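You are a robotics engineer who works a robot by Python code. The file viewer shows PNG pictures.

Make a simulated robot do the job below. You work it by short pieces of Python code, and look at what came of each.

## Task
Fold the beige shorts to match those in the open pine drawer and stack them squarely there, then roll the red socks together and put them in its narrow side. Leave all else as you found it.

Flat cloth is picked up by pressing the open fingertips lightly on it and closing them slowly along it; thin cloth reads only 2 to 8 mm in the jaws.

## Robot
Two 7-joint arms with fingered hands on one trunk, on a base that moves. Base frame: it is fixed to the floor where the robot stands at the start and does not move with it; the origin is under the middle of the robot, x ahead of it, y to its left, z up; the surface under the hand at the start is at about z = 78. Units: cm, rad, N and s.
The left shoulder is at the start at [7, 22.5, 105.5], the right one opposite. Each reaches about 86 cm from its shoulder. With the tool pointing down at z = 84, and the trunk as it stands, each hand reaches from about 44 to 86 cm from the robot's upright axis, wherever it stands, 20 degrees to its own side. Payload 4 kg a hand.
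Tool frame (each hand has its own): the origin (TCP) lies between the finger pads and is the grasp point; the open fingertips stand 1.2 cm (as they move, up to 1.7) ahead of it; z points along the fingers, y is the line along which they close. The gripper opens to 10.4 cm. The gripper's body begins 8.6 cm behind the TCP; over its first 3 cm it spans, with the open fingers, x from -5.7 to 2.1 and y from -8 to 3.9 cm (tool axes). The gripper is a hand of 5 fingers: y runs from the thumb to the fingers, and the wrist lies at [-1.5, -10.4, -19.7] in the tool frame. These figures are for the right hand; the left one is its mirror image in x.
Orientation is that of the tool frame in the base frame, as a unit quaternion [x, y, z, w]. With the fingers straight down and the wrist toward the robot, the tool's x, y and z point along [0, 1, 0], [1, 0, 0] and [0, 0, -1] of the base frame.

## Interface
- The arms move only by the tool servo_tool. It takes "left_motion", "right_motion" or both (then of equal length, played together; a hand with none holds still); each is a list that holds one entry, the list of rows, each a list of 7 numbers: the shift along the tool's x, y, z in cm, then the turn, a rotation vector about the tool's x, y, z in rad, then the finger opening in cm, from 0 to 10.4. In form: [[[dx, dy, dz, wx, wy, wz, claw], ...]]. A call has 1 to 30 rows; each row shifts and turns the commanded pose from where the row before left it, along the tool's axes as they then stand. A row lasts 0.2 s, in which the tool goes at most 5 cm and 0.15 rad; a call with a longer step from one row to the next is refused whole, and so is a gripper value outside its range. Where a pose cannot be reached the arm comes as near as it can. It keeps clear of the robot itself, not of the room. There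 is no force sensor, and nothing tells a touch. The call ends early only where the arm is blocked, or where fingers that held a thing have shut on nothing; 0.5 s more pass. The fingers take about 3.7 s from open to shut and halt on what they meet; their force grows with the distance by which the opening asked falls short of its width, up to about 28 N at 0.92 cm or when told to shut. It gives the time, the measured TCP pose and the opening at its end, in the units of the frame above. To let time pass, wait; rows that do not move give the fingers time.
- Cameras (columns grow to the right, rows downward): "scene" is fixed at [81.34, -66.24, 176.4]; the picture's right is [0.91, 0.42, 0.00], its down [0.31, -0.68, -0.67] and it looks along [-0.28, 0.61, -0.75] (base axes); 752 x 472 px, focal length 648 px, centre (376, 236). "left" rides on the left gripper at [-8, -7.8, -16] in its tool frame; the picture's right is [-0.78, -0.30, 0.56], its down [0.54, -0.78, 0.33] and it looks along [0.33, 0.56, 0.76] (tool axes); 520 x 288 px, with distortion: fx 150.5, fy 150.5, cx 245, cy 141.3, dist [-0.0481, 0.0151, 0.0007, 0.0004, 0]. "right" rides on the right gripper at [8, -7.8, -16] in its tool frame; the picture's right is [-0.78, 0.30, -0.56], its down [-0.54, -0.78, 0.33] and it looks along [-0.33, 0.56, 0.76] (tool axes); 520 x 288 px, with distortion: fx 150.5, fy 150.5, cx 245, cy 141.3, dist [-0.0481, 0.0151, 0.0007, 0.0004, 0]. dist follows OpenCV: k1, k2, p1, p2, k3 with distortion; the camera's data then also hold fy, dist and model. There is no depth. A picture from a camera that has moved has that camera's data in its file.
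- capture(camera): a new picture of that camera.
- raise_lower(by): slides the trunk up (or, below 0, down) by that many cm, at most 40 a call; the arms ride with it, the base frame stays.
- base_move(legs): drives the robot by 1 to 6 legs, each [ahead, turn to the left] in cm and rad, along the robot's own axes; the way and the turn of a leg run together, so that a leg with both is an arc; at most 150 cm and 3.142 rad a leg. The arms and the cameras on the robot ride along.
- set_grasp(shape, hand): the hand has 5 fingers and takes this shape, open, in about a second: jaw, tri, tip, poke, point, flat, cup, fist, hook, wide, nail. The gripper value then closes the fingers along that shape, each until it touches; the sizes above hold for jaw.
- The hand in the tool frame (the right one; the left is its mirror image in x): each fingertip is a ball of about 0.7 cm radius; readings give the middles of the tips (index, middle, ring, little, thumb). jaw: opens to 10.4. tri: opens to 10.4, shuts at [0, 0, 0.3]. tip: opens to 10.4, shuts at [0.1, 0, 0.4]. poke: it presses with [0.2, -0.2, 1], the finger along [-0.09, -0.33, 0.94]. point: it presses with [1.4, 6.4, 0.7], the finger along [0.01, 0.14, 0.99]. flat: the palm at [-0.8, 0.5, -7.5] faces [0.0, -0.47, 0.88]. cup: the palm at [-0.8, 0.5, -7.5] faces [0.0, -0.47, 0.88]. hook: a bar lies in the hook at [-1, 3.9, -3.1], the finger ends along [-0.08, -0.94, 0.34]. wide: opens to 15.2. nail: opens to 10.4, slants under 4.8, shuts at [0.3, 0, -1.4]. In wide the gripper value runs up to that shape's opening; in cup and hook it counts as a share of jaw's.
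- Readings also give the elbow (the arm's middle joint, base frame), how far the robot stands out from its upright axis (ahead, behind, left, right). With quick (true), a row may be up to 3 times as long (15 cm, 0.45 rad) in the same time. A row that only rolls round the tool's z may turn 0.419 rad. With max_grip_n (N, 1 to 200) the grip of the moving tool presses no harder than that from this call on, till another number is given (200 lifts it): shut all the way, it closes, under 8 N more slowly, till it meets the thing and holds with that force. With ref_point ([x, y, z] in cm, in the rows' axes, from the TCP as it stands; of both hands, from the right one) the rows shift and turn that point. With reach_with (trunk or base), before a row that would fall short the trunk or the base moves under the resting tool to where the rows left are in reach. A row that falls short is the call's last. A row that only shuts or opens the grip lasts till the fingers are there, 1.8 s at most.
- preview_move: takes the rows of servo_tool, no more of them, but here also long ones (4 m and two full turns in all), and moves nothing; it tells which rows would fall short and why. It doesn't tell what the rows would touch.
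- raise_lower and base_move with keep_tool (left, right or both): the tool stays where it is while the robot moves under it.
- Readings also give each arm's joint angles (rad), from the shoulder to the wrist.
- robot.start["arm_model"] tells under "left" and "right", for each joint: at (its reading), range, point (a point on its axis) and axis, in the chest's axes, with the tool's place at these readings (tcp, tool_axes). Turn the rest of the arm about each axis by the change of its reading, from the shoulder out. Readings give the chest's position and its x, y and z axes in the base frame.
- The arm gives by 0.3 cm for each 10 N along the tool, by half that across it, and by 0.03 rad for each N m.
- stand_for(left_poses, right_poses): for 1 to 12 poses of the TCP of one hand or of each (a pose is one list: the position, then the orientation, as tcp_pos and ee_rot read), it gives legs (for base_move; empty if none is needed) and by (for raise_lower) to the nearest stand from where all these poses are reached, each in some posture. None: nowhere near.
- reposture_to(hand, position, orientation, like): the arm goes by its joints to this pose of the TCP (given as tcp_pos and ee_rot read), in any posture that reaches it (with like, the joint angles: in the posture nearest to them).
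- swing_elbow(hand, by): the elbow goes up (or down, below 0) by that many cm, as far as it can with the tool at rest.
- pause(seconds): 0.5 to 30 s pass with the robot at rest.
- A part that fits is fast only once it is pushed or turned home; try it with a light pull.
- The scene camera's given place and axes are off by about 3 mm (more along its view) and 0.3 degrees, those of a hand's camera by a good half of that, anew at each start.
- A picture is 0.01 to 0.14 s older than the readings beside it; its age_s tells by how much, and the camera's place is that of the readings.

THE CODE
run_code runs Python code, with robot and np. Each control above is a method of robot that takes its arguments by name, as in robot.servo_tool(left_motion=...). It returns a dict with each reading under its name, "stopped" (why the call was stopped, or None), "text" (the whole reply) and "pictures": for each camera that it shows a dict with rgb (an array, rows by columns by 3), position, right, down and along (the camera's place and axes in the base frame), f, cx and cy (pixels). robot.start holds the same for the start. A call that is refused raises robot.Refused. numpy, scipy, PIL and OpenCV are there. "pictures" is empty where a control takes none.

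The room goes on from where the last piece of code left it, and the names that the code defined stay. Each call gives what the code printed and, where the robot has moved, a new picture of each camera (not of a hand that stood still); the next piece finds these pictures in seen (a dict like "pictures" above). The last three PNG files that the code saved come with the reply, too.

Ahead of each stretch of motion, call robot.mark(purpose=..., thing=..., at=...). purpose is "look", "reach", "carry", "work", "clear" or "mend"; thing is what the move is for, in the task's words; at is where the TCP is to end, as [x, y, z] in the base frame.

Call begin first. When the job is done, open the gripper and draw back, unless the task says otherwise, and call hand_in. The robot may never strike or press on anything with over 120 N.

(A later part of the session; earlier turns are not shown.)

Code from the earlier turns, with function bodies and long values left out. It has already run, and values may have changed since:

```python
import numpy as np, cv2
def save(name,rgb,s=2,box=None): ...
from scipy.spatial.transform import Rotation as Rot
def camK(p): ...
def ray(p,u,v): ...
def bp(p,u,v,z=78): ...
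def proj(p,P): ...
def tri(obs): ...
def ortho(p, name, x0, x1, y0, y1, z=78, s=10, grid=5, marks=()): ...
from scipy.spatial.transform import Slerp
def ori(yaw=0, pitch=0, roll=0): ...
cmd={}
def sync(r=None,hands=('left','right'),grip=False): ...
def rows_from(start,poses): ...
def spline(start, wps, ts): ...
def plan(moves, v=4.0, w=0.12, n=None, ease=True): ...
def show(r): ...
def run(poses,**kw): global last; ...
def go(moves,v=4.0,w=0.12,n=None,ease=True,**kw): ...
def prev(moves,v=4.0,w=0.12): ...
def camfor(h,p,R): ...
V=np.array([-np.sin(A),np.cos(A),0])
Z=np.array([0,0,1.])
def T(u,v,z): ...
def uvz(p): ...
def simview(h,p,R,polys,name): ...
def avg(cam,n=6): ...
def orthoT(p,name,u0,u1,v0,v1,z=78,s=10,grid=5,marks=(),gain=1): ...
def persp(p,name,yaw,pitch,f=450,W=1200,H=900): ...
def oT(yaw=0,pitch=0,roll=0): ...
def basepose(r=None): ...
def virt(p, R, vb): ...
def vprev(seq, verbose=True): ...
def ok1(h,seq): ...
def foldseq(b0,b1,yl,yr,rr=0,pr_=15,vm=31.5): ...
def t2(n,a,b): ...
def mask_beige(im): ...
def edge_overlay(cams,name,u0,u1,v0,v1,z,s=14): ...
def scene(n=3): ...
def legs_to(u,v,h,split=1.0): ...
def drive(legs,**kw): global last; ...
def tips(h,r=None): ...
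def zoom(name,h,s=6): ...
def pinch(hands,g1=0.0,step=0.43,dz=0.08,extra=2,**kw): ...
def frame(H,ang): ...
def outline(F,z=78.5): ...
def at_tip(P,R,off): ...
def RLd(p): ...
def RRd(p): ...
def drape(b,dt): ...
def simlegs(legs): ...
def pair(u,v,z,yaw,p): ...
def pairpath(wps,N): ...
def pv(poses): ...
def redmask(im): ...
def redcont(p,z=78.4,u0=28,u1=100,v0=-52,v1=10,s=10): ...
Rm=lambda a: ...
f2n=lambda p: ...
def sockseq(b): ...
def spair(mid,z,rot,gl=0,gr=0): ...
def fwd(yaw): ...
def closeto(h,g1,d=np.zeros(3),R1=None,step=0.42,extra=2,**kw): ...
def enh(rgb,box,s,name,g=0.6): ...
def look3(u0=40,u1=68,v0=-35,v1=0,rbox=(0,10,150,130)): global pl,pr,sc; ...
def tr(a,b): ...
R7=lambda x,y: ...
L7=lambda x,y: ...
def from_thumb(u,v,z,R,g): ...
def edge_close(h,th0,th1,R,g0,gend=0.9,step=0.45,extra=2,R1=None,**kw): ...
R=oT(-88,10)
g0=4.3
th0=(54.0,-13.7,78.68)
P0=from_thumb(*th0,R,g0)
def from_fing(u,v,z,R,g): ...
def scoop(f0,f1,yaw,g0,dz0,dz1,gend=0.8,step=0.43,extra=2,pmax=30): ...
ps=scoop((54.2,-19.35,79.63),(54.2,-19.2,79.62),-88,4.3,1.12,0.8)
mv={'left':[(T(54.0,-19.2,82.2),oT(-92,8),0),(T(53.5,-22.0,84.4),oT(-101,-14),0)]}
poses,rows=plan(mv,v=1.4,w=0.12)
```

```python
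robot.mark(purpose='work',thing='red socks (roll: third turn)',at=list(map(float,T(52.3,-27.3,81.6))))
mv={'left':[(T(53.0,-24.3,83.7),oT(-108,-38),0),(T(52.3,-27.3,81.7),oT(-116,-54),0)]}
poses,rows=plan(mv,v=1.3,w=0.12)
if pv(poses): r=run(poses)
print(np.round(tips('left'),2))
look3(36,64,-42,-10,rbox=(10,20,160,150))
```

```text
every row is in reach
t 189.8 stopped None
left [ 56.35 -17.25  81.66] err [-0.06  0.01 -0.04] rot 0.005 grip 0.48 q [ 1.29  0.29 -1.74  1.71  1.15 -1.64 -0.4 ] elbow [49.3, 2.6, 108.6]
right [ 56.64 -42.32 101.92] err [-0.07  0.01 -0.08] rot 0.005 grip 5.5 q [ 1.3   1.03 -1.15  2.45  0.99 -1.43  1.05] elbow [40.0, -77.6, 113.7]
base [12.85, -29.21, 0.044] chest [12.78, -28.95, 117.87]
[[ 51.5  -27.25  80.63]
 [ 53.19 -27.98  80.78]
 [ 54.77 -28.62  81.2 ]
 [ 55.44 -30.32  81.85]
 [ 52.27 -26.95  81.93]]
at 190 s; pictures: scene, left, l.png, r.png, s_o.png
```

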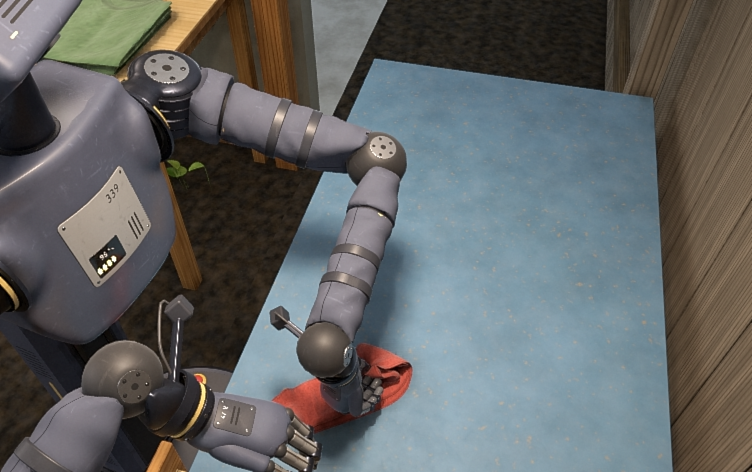

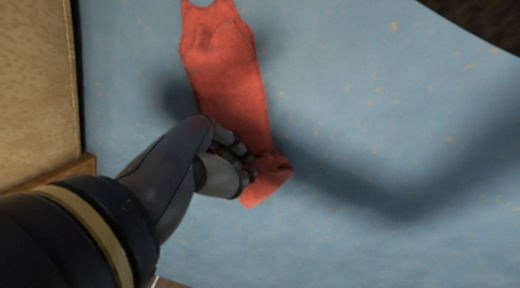

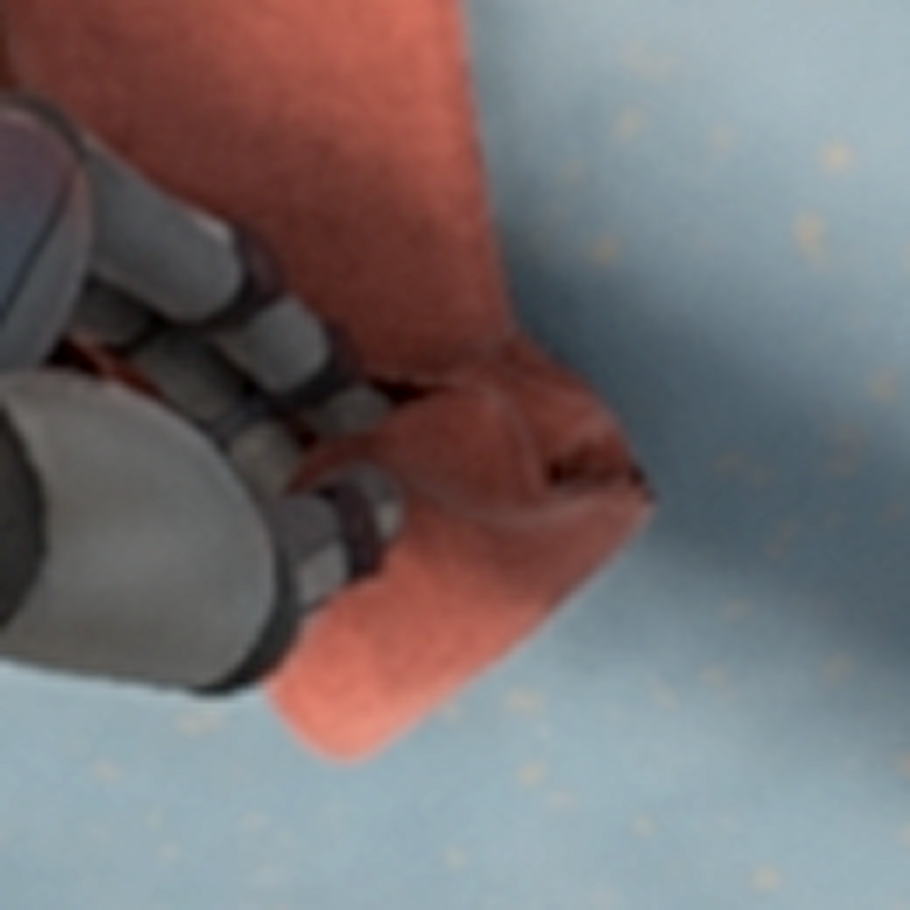

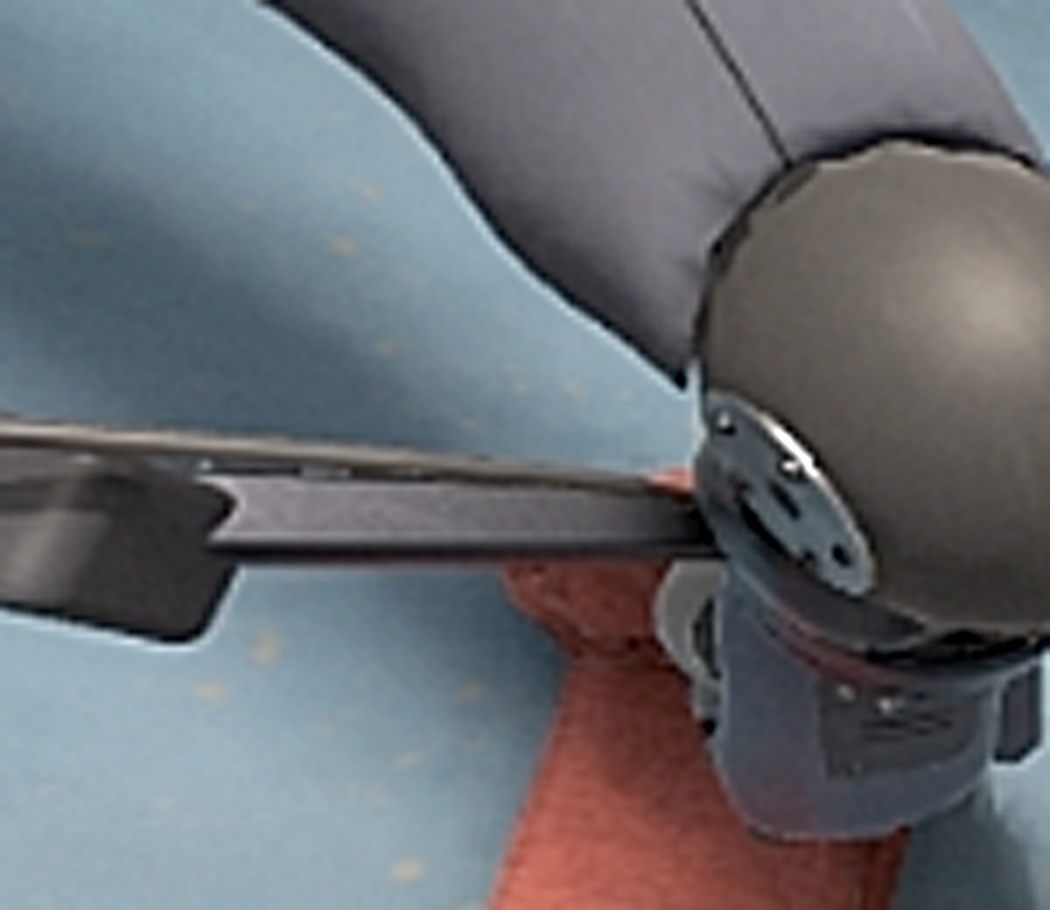

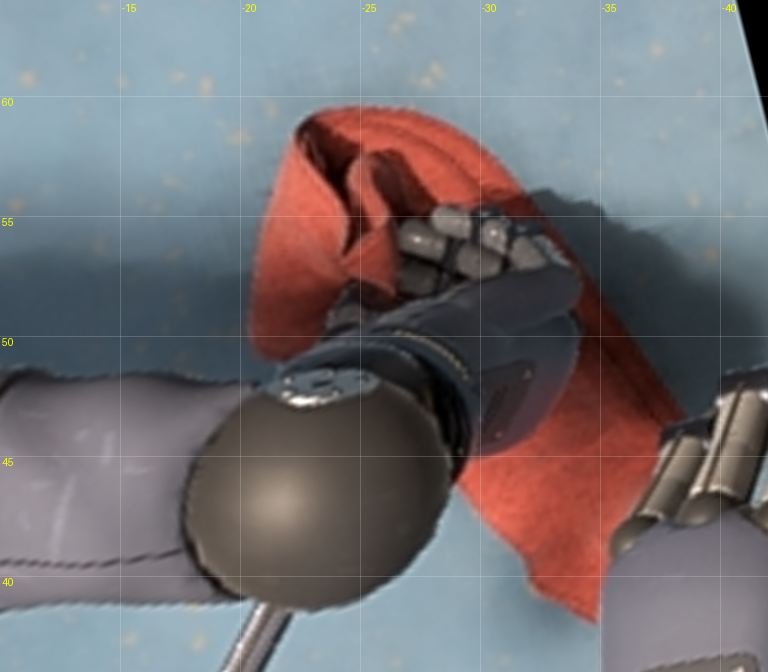

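```python
f=fwd(-116)
p0,R0_,g0=cmd['left']
p1=p0+0.5*f+0.5*Z
robot.mark(purpose='clear',thing='red socks (third turn)',at=list(map(float,p1)))
sl=Slerp([0,1],Rot.concatenate([R0_,oT(-116,-47)]))
ps=[(p0+(p1-p0)*(i+1)/5,sl((i+1)/5),0.6+2.2*(i+1)/5) for i in range(5)]
r=run({'left':ps})
robot.mark(purpose='reach',thing='red socks (roll: fourth turn)',at=list(map(float,T(54.2,-22,85))))
mv={'left':[(p1+1.5*f+1.9*Z,oT(-116,-38),3.5),(T(52.7,-26.5,86.5),oT(-113,-15),4.2),(T(54.4,-21.3,85.0),oT(-108,12),4.8)]}
poses,rows=plan(mv,v=2.5,w=0.13)
if pv(poses): r=run(poses)
print(np.round(tips('left'),2))
look3(36,64,-42,-10,rbox=(20,30,170,160))
```

```text
t 191.4 stopped None
left [ 56.26 -17.7   82.16] err [-0.02  0.04 -0.04] rot 0.004 grip 2.71 q [ 1.28  0.35 -1.69  1.76  1.19 -1.57 -0.43] elbow [48.6, 4.7, 108.7]
right [ 56.64 -42.3  101.91] err [-0.07  0.03 -0.09] rot 0.004 grip 5.5 q [ 1.3   1.03 -1.15  2.45  0.99 -1.43  1.05] elbow [40.0, -77.6, 113.7]
base [12.86, -29.21, 0.044] chest [12.78, -28.92, 117.87]
every row is in reach
t 193.9 stopped None
left [ 57.43 -10.84  84.94] err [ 0.05  0.14 -0.06] rot 0.004 grip 4.68 q [ 0.93  0.94 -1.18  1.67  2.02 -1.12 -1.3 ] elbow [35.0, 20.1, 106.0]
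right [ 56.64 -42.3  101.9 ] err [-0.07  0.03 -0.1 ] rot 0.004 grip 5.5 q [ 1.29  1.03 -1.15  2.45  0.99 -1.43  1.05] elbow [40.0, -77.6, 113.7]
base [12.86, -29.21, 0.044] chest [12.78, -28.92, 117.94]
[[ 52.92 -23.93  85.24]
 [ 54.54 -24.51  85.18]
 [ 56.16 -25.06  85.61]
 [ 57.68 -25.34  86.9 ]
 [ 55.38 -18.23  84.04]]
at 194 s; pictures: scene, left, l.png, r.png, s_o.png
```

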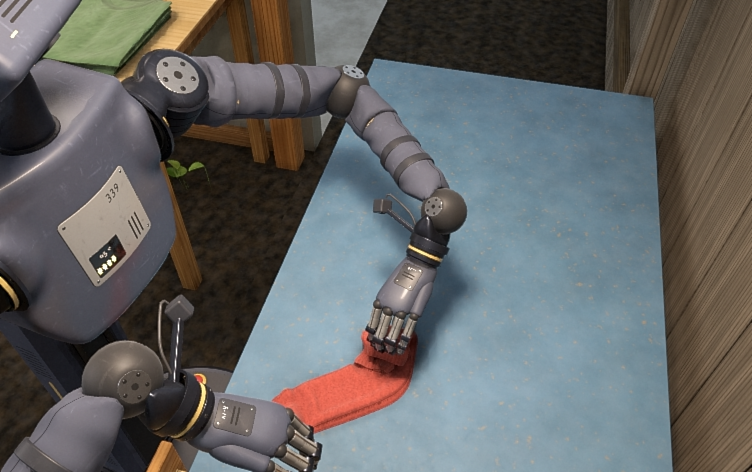

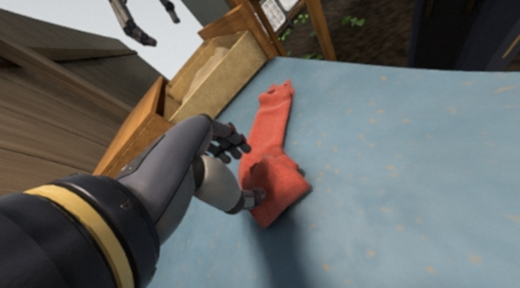

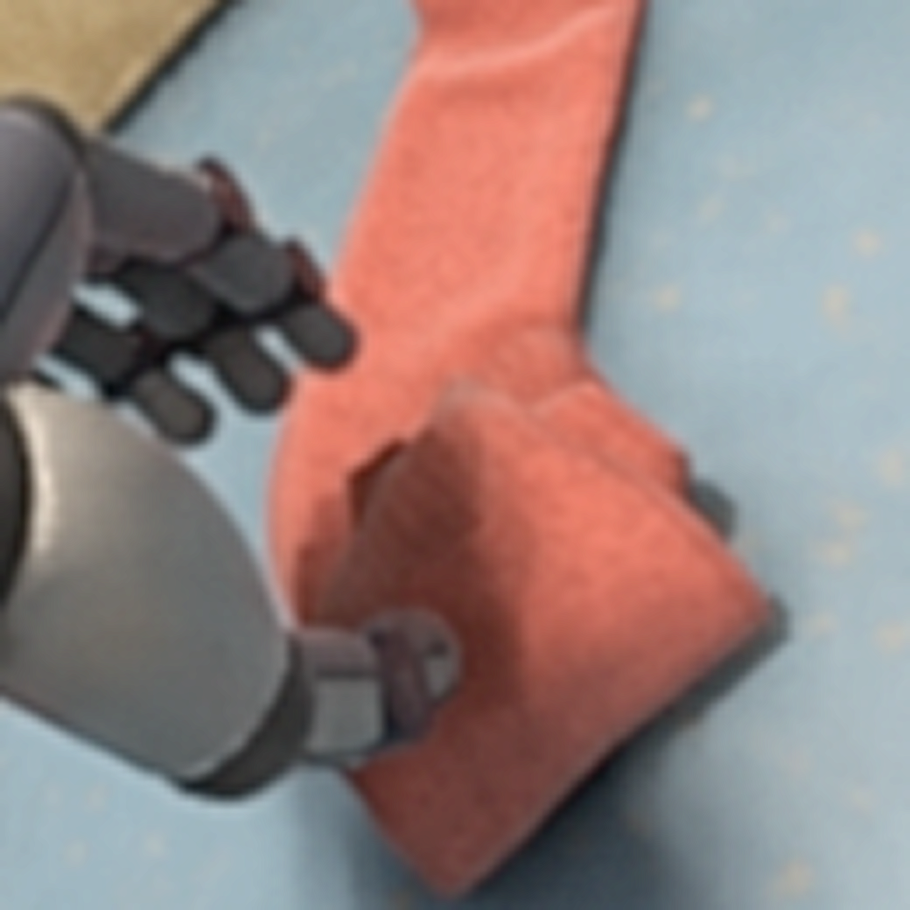

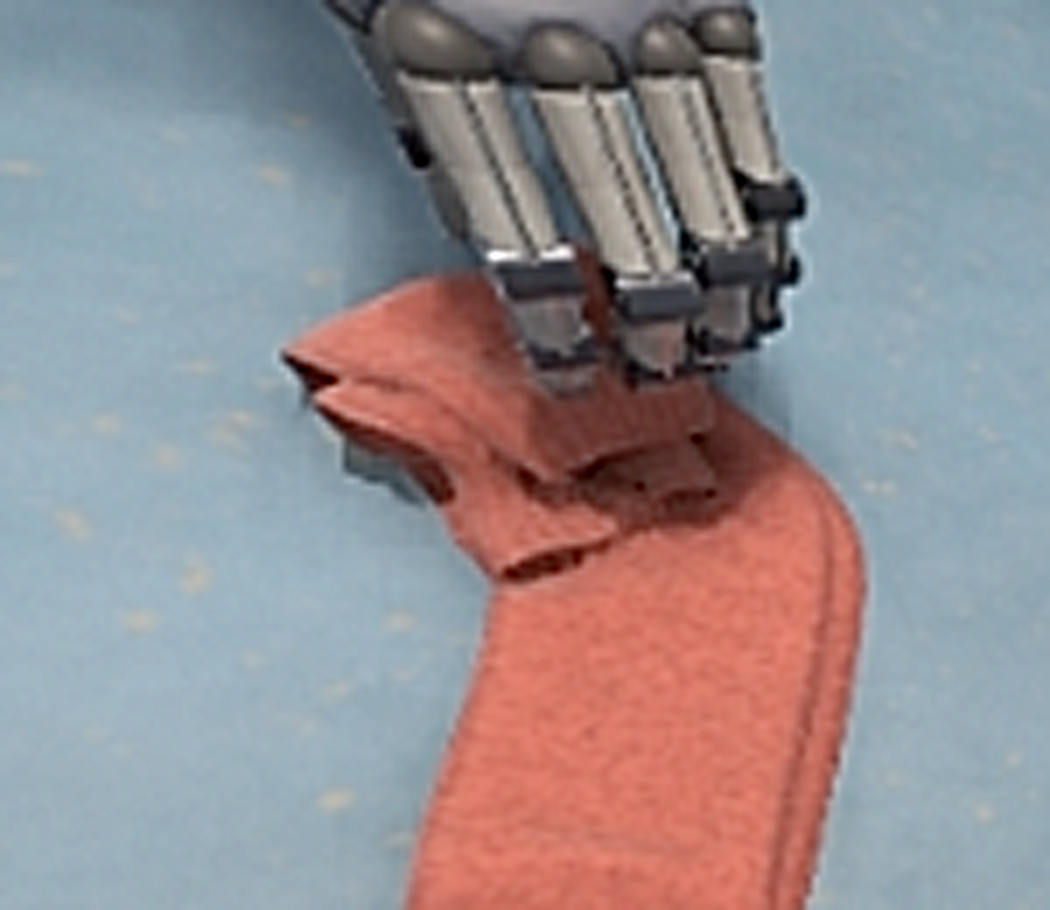

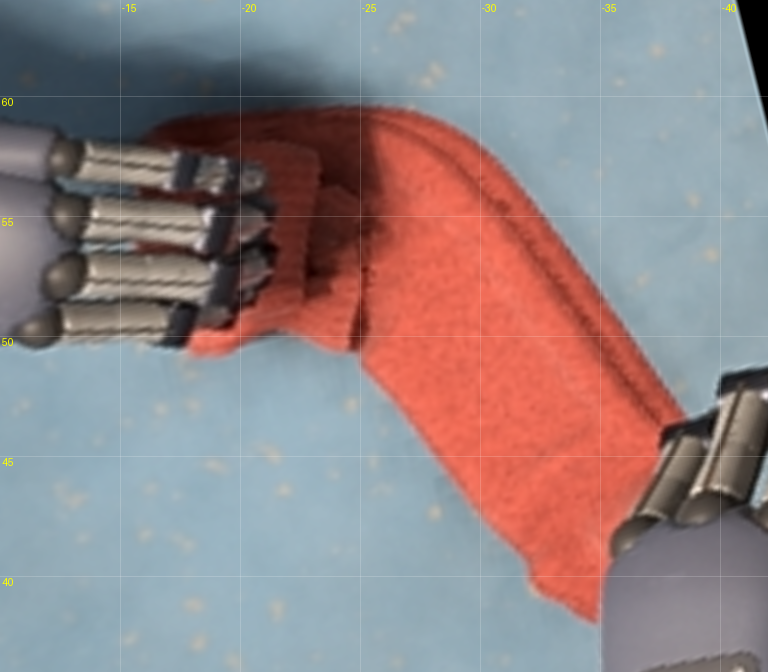

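```python
pl=avg('left',8);pr=avg('right',8)
R7=lambda x,y:(20+x/7-0.43,30+y/7-0.43)
for n,a,b in [('bottom bend near',R7(283,353),L7(772,603)),('top bend near',R7(315,400),L7(685,462)),('top cuff near',R7(500,575),L7(578,338)),('bottom cuff near',R7(560,478),L7(452,382)),('top cuff far',R7(715,495),L7(352,480))]:
    print(n,tr(a,b))
print([np.round(uvz(bp(pl,*L7(*q),z=78.6)),1) for q in [(772,603),(620,735),(452,895)]])
print([np.round(uvz(bp(pl,*L7(*q),z=79.2)),1) for q in [(772,603),(620,735),(452,895)]])
enh(pr['rgb'],(50,60,140,125),12,'r.png',0.6)
sc=scene(8);enh(sc['rgb'],(345,315,430,385),12,'s.png',0.55)
```

```text
bottom bend near (array([ 50.8, -16.8,  79.3]), array([0.17, 0.17]))
top bend near (array([ 49.9, -19.3,  80.6]), array([0.09, 0.09]))
top cuff near (array([ 49.5, -24.8,  78.8]), array([0.22, 0.22]))
bottom cuff near (array([ 52.1, -24.4,  81.3]), array([0.08, 0.08]))
top cuff far (array([ 55.7, -26. ,  79.6]), array([0.01, 0.01]))
[array([ 50.6, -17.1,  78.6]), array([ 54.5, -17.3,  78.6]), array([ 59.2, -17.2,  78.6])]
[array([ 50.6, -16.8,  79.2]), array([ 54.4, -17. ,  79.2]), array([ 58.9, -17. ,  79.2])]
at 194 s; pictures: r.png, s.png
```

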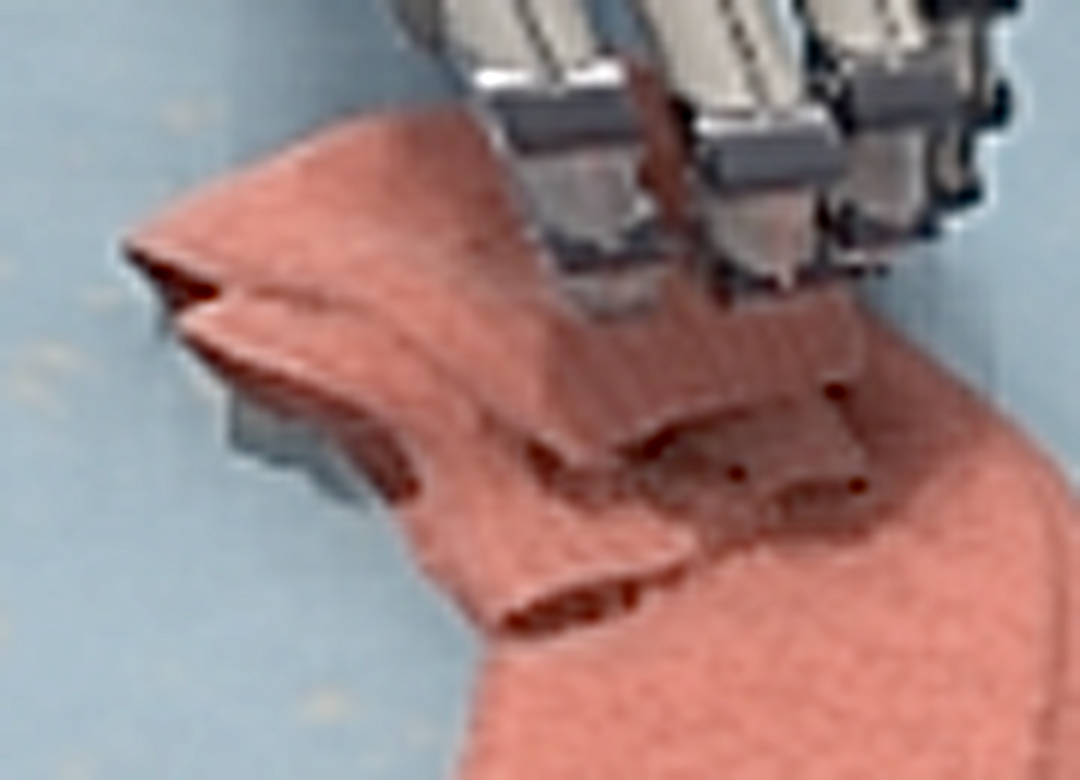

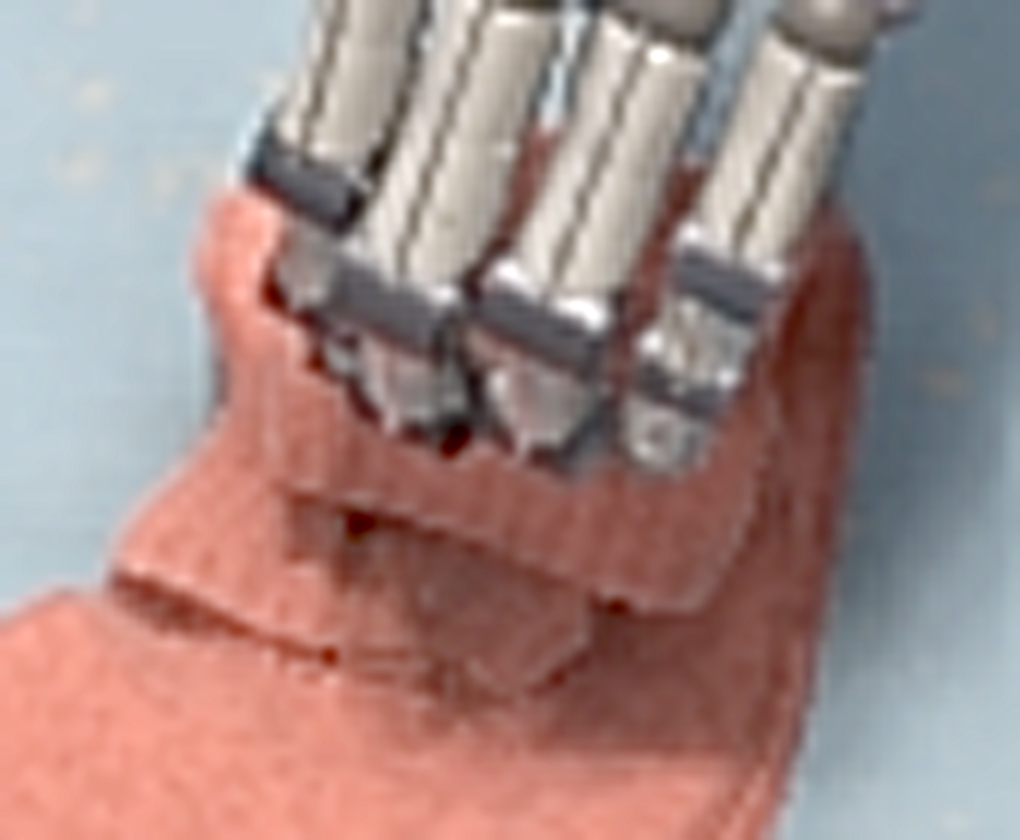

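```python
g0=4.3;R=oT(-92,12)
f0=(54.2,-21.3,79.65)
P0=from_fing(*f0,R,g0)
robot.mark(purpose='mend',thing='red socks (roll: take the sprung-back turn again)',at=list(map(float,P0)))
r=go({'left':[(P0+2.4*Z+0.5*V,oT(-94,12),g0),(P0,R,g0)]},v=2,w=0.11)
print(np.round(tips('left'),2))
look3(36,64,-42,-10,rbox=(20,30,170,160))
```

```text
t 195.3 stopped None
left [56.75 -8.1  79.84] err [-0.01  0.09  0.39] rot 0.005 grip 4.32 q [ 0.77  1.04 -1.18  1.72  1.96 -0.84 -1.23] elbow [30.7, 22.0, 105.4]
right [ 56.5  -42.32 101.98] err [-0.21  0.01 -0.02] rot 0.004 grip 5.5 q [ 1.29  1.03 -1.15  2.45  0.99 -1.43  1.05] elbow [40.0, -77.6, 113.7]
base [12.85, -29.21, 0.044] chest [12.6, -28.95, 117.96]
[[ 53.67 -21.25  80.03]
 [ 55.31 -21.22  80.05]
 [ 57.08 -21.4   80.47]
 [ 58.54 -21.22  81.77]
 [ 54.43 -15.58  78.94]]
at 196 s; pictures: scene, left, l.png, r.png, s_o.png
```

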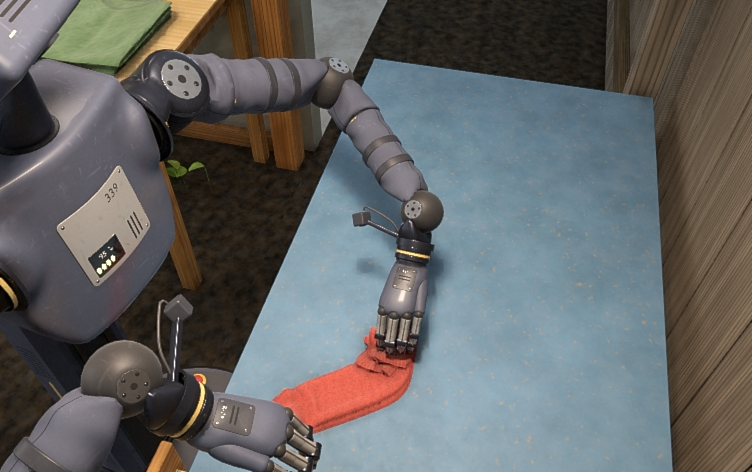

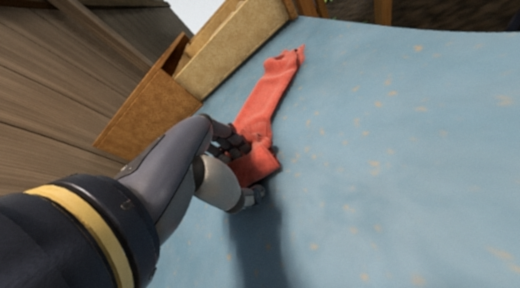

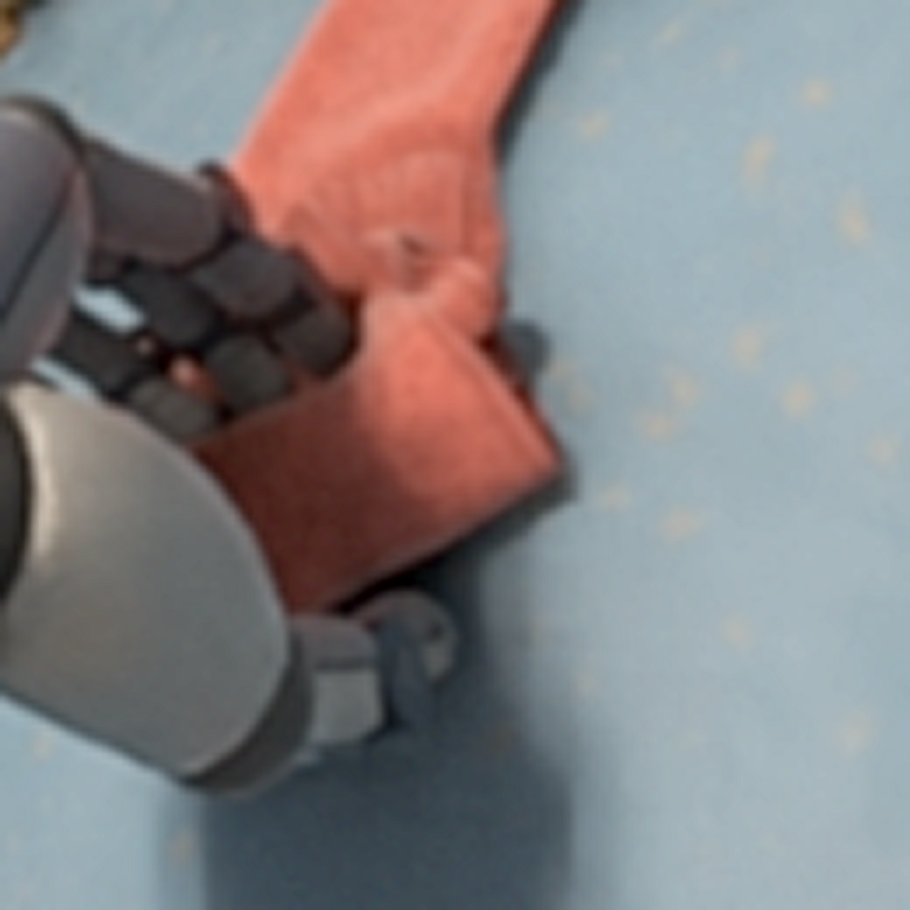

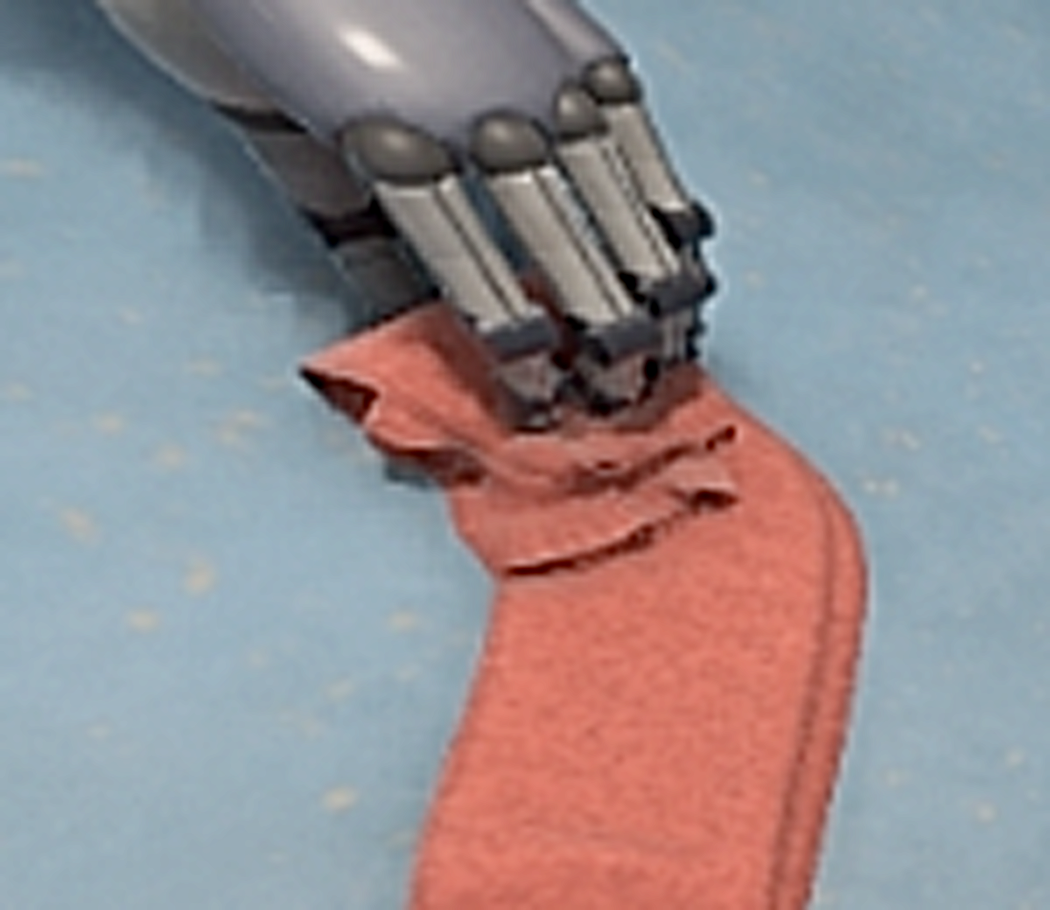

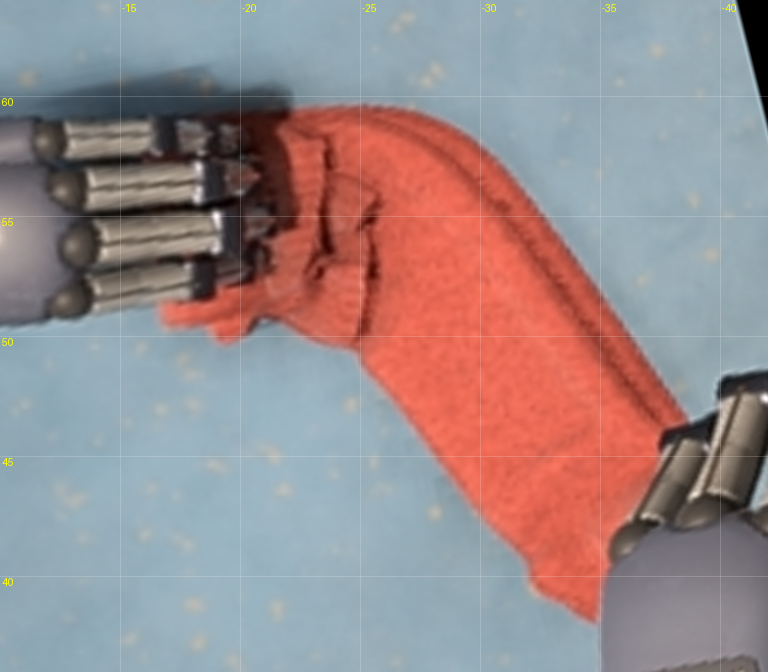

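```python
robot.mark(purpose='work',thing='red socks (roll: third turn)',at=list(map(float,T(53.7,-23.0,85.0))))
ps=scoop((54.2,-21.3,79.7),(54.2,-20.8,79.65),-92,4.3,1.22,0.85,gend=1.0)
r=run({'left':ps},max_grip_n=14)
print(np.round(tips('left'),2),r['left_grip_width'])
if r['left_grip_width']>0.4:
    mv={'left':[(T(54.1,-20.6,82.5),oT(-96,2),0),(T(53.7,-23.0,85.0),oT(-104,-32),0)]}
    poses,rows=plan(mv,v=1.4,w=0.12)
    if pv(poses): r=run(poses)
print(np.round(tips('left'),2))
look3(36,64,-42,-10,rbox=(20,30,170,160))
```

```text
t 198.7 stopped None
left [56.94 -9.24 79.72] err [0.03 0.05 0.15] rot 0.004 grip 0.94 q [ 0.66  1.02 -1.1   1.65  2.21 -0.83 -1.49] elbow [29.7, 21.6, 103.7]
right [ 56.59 -42.31 101.94] err [-0.12  0.02 -0.06] rot 0.004 grip 5.5 q [ 1.29  1.03 -1.15  2.45  0.99 -1.43  1.05] elbow [40.0, -77.6, 113.7]
base [12.86, -29.21, 0.044] chest [12.72, -28.93, 117.93]
[[ 53.71 -20.86  79.88]
 [ 55.32 -20.73  79.79]
 [ 57.05 -20.33  79.98]
 [ 58.57 -20.12  81.17]
 [ 54.08 -19.13  79.4 ]] 0.94
every row is in reach
t 201.2 stopped None
left [ 56.99 -12.77  85.03] err [-0.01  0.01  0.03] rot 0.003 grip 0.48 q [ 1.25  0.64 -1.51  1.84  1.33 -1.44 -0.47] elbow [44.3, 13.1, 109.5]
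right [ 56.65 -42.32 101.92] err [-0.06  0.01 -0.08] rot 0.005 grip 5.5 q [ 1.3   1.03 -1.15  2.45  0.99 -1.43  1.05] elbow [40.0, -77.6, 113.7]
base [12.85, -29.21, 0.044] chest [12.78, -28.96, 117.9]
[[ 52.86 -23.53  84.14]
 [ 54.54 -23.91  84.13]
 [ 56.31 -24.04  84.82]
 [ 57.63 -25.25  85.68]
 [ 53.59 -22.43  85.24]]
at 202 s; pictures: scene, left, l.png, r.png, s_o.png
```

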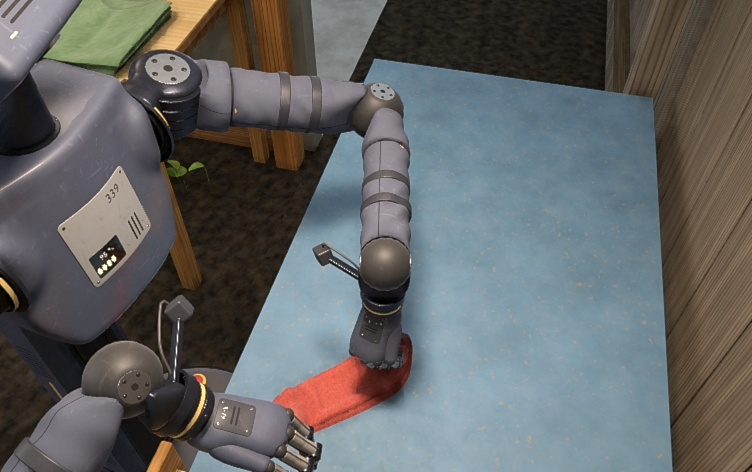

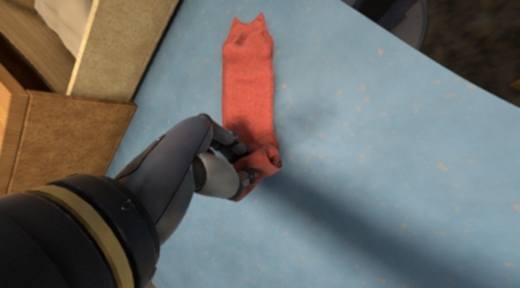

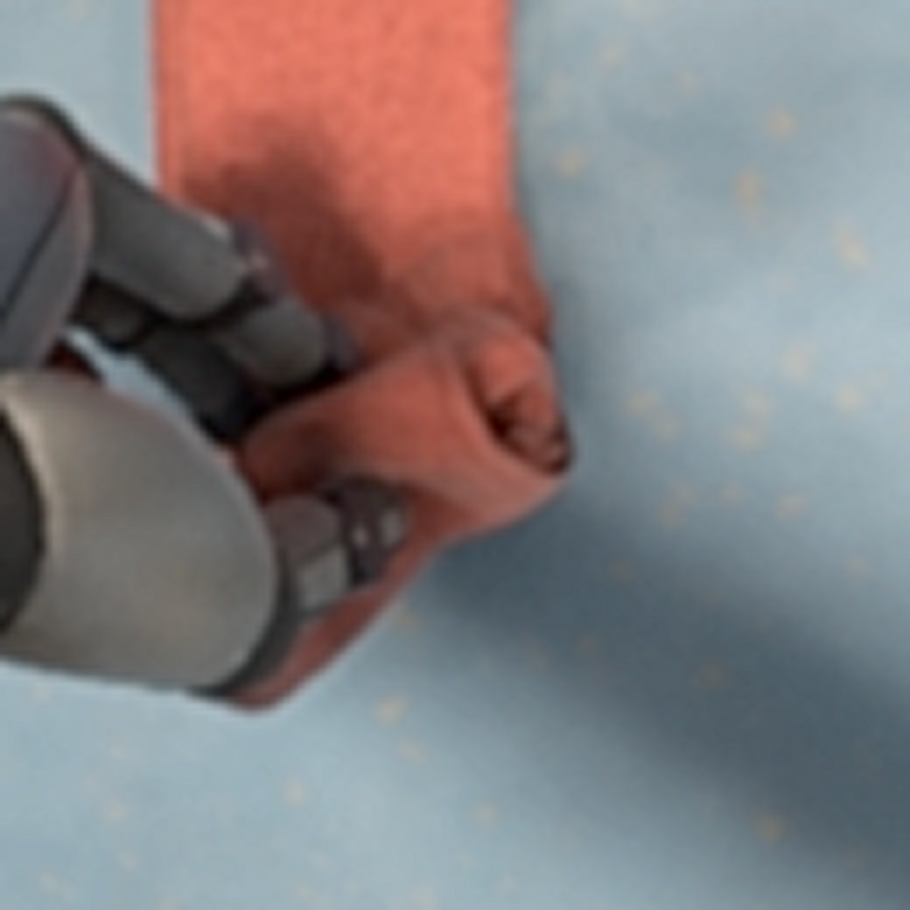

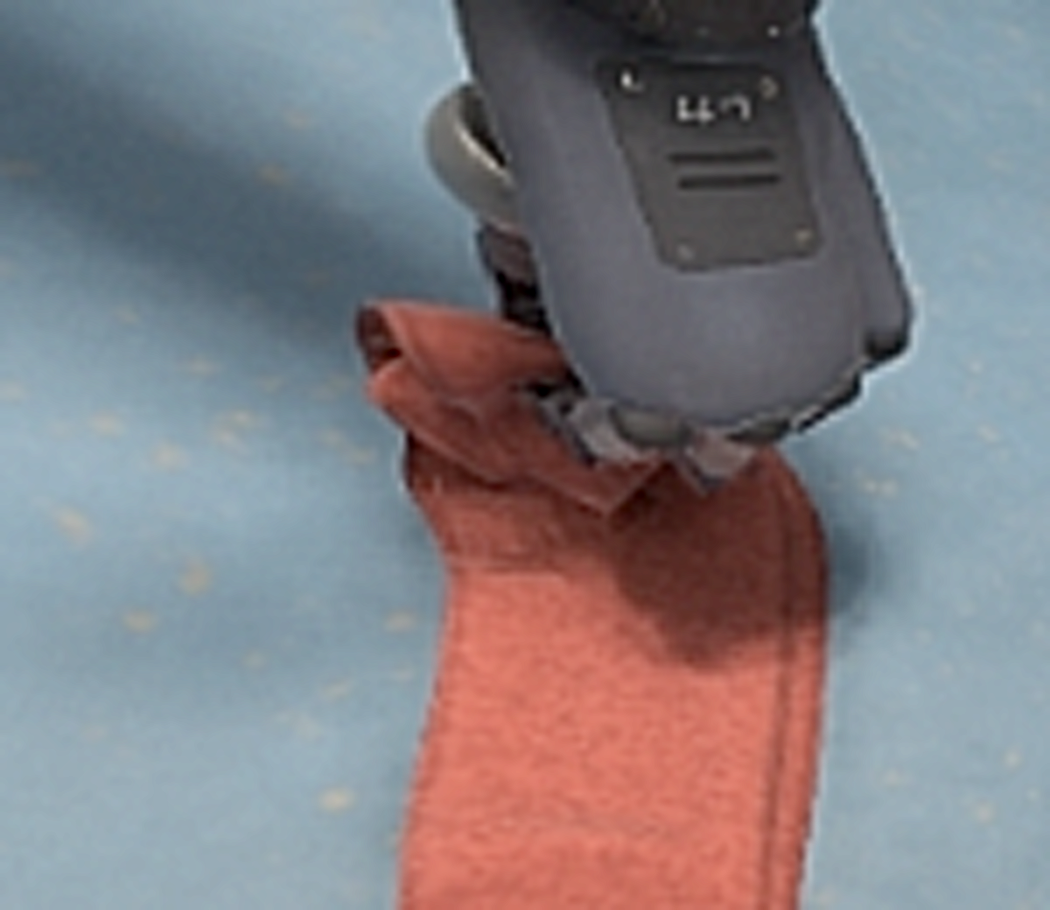

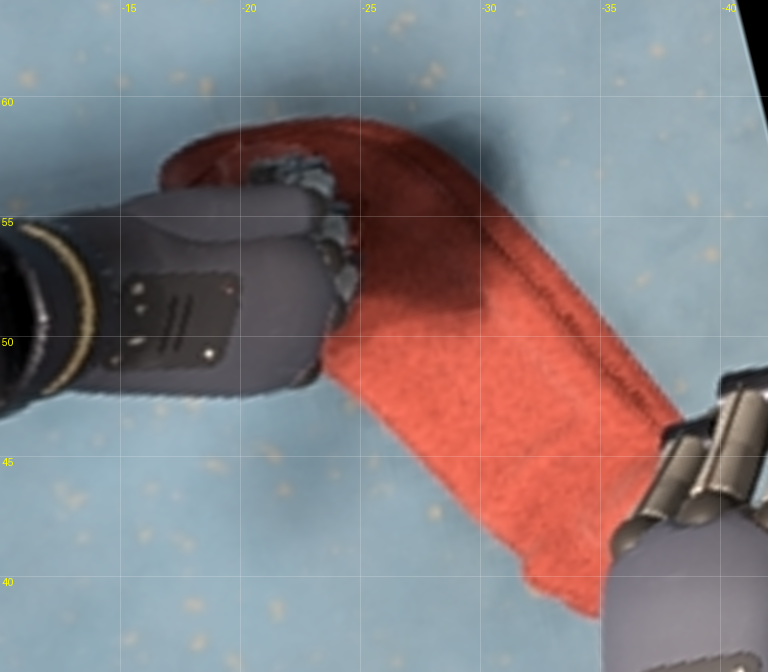

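```python
robot.mark(purpose='work',thing='red socks (roll: third turn)',at=list(map(float,T(51.3,-28.0,81.1))))
mv={'left':[(T(53.5,-23.2,83.1),oT(-110,-46),0),(T(52.6,-25.4,81.7),oT(-118,-48),0),(T(51.2,-28.0,81.1),oT(-126,-48),0)]}
poses,rows=plan(mv,v=1.2,w=0.1)
if pv(poses): r=run(poses)
print(np.round(tips('left'),2))
look3(36,64,-42,-10,rbox=(20,30,170,160))
enh(sc['rgb'],(320,320,430,420),10,'s_o.png',0.55)
```

```text
every row is in reach
t 203.9 stopped None
left [ 55.47 -18.14  81.07] err [ 0.01  0.01 -0.03] rot 0.004 grip 0.29 q [ 1.27  0.34 -1.72  1.8   1.13 -1.56 -0.54] elbow [48.5, 4.4, 108.1]
right [ 56.63 -42.31 101.92] err [-0.08  0.02 -0.08] rot 0.005 grip 5.5 q [ 1.3   1.03 -1.15  2.45  0.99 -1.43  1.05] elbow [40.0, -77.6, 113.7]
base [12.86, -29.21, 0.044] chest [12.76, -28.93, 117.88]
[[ 50.56 -27.86  79.95]
 [ 51.93 -28.85  80.16]
 [ 53.28 -29.9   80.78]
 [ 53.89 -31.44  81.48]
 [ 51.42 -27.36  81.36]]
at 205 s; pictures: scene, left, l.png, r.png, s_o.png
```

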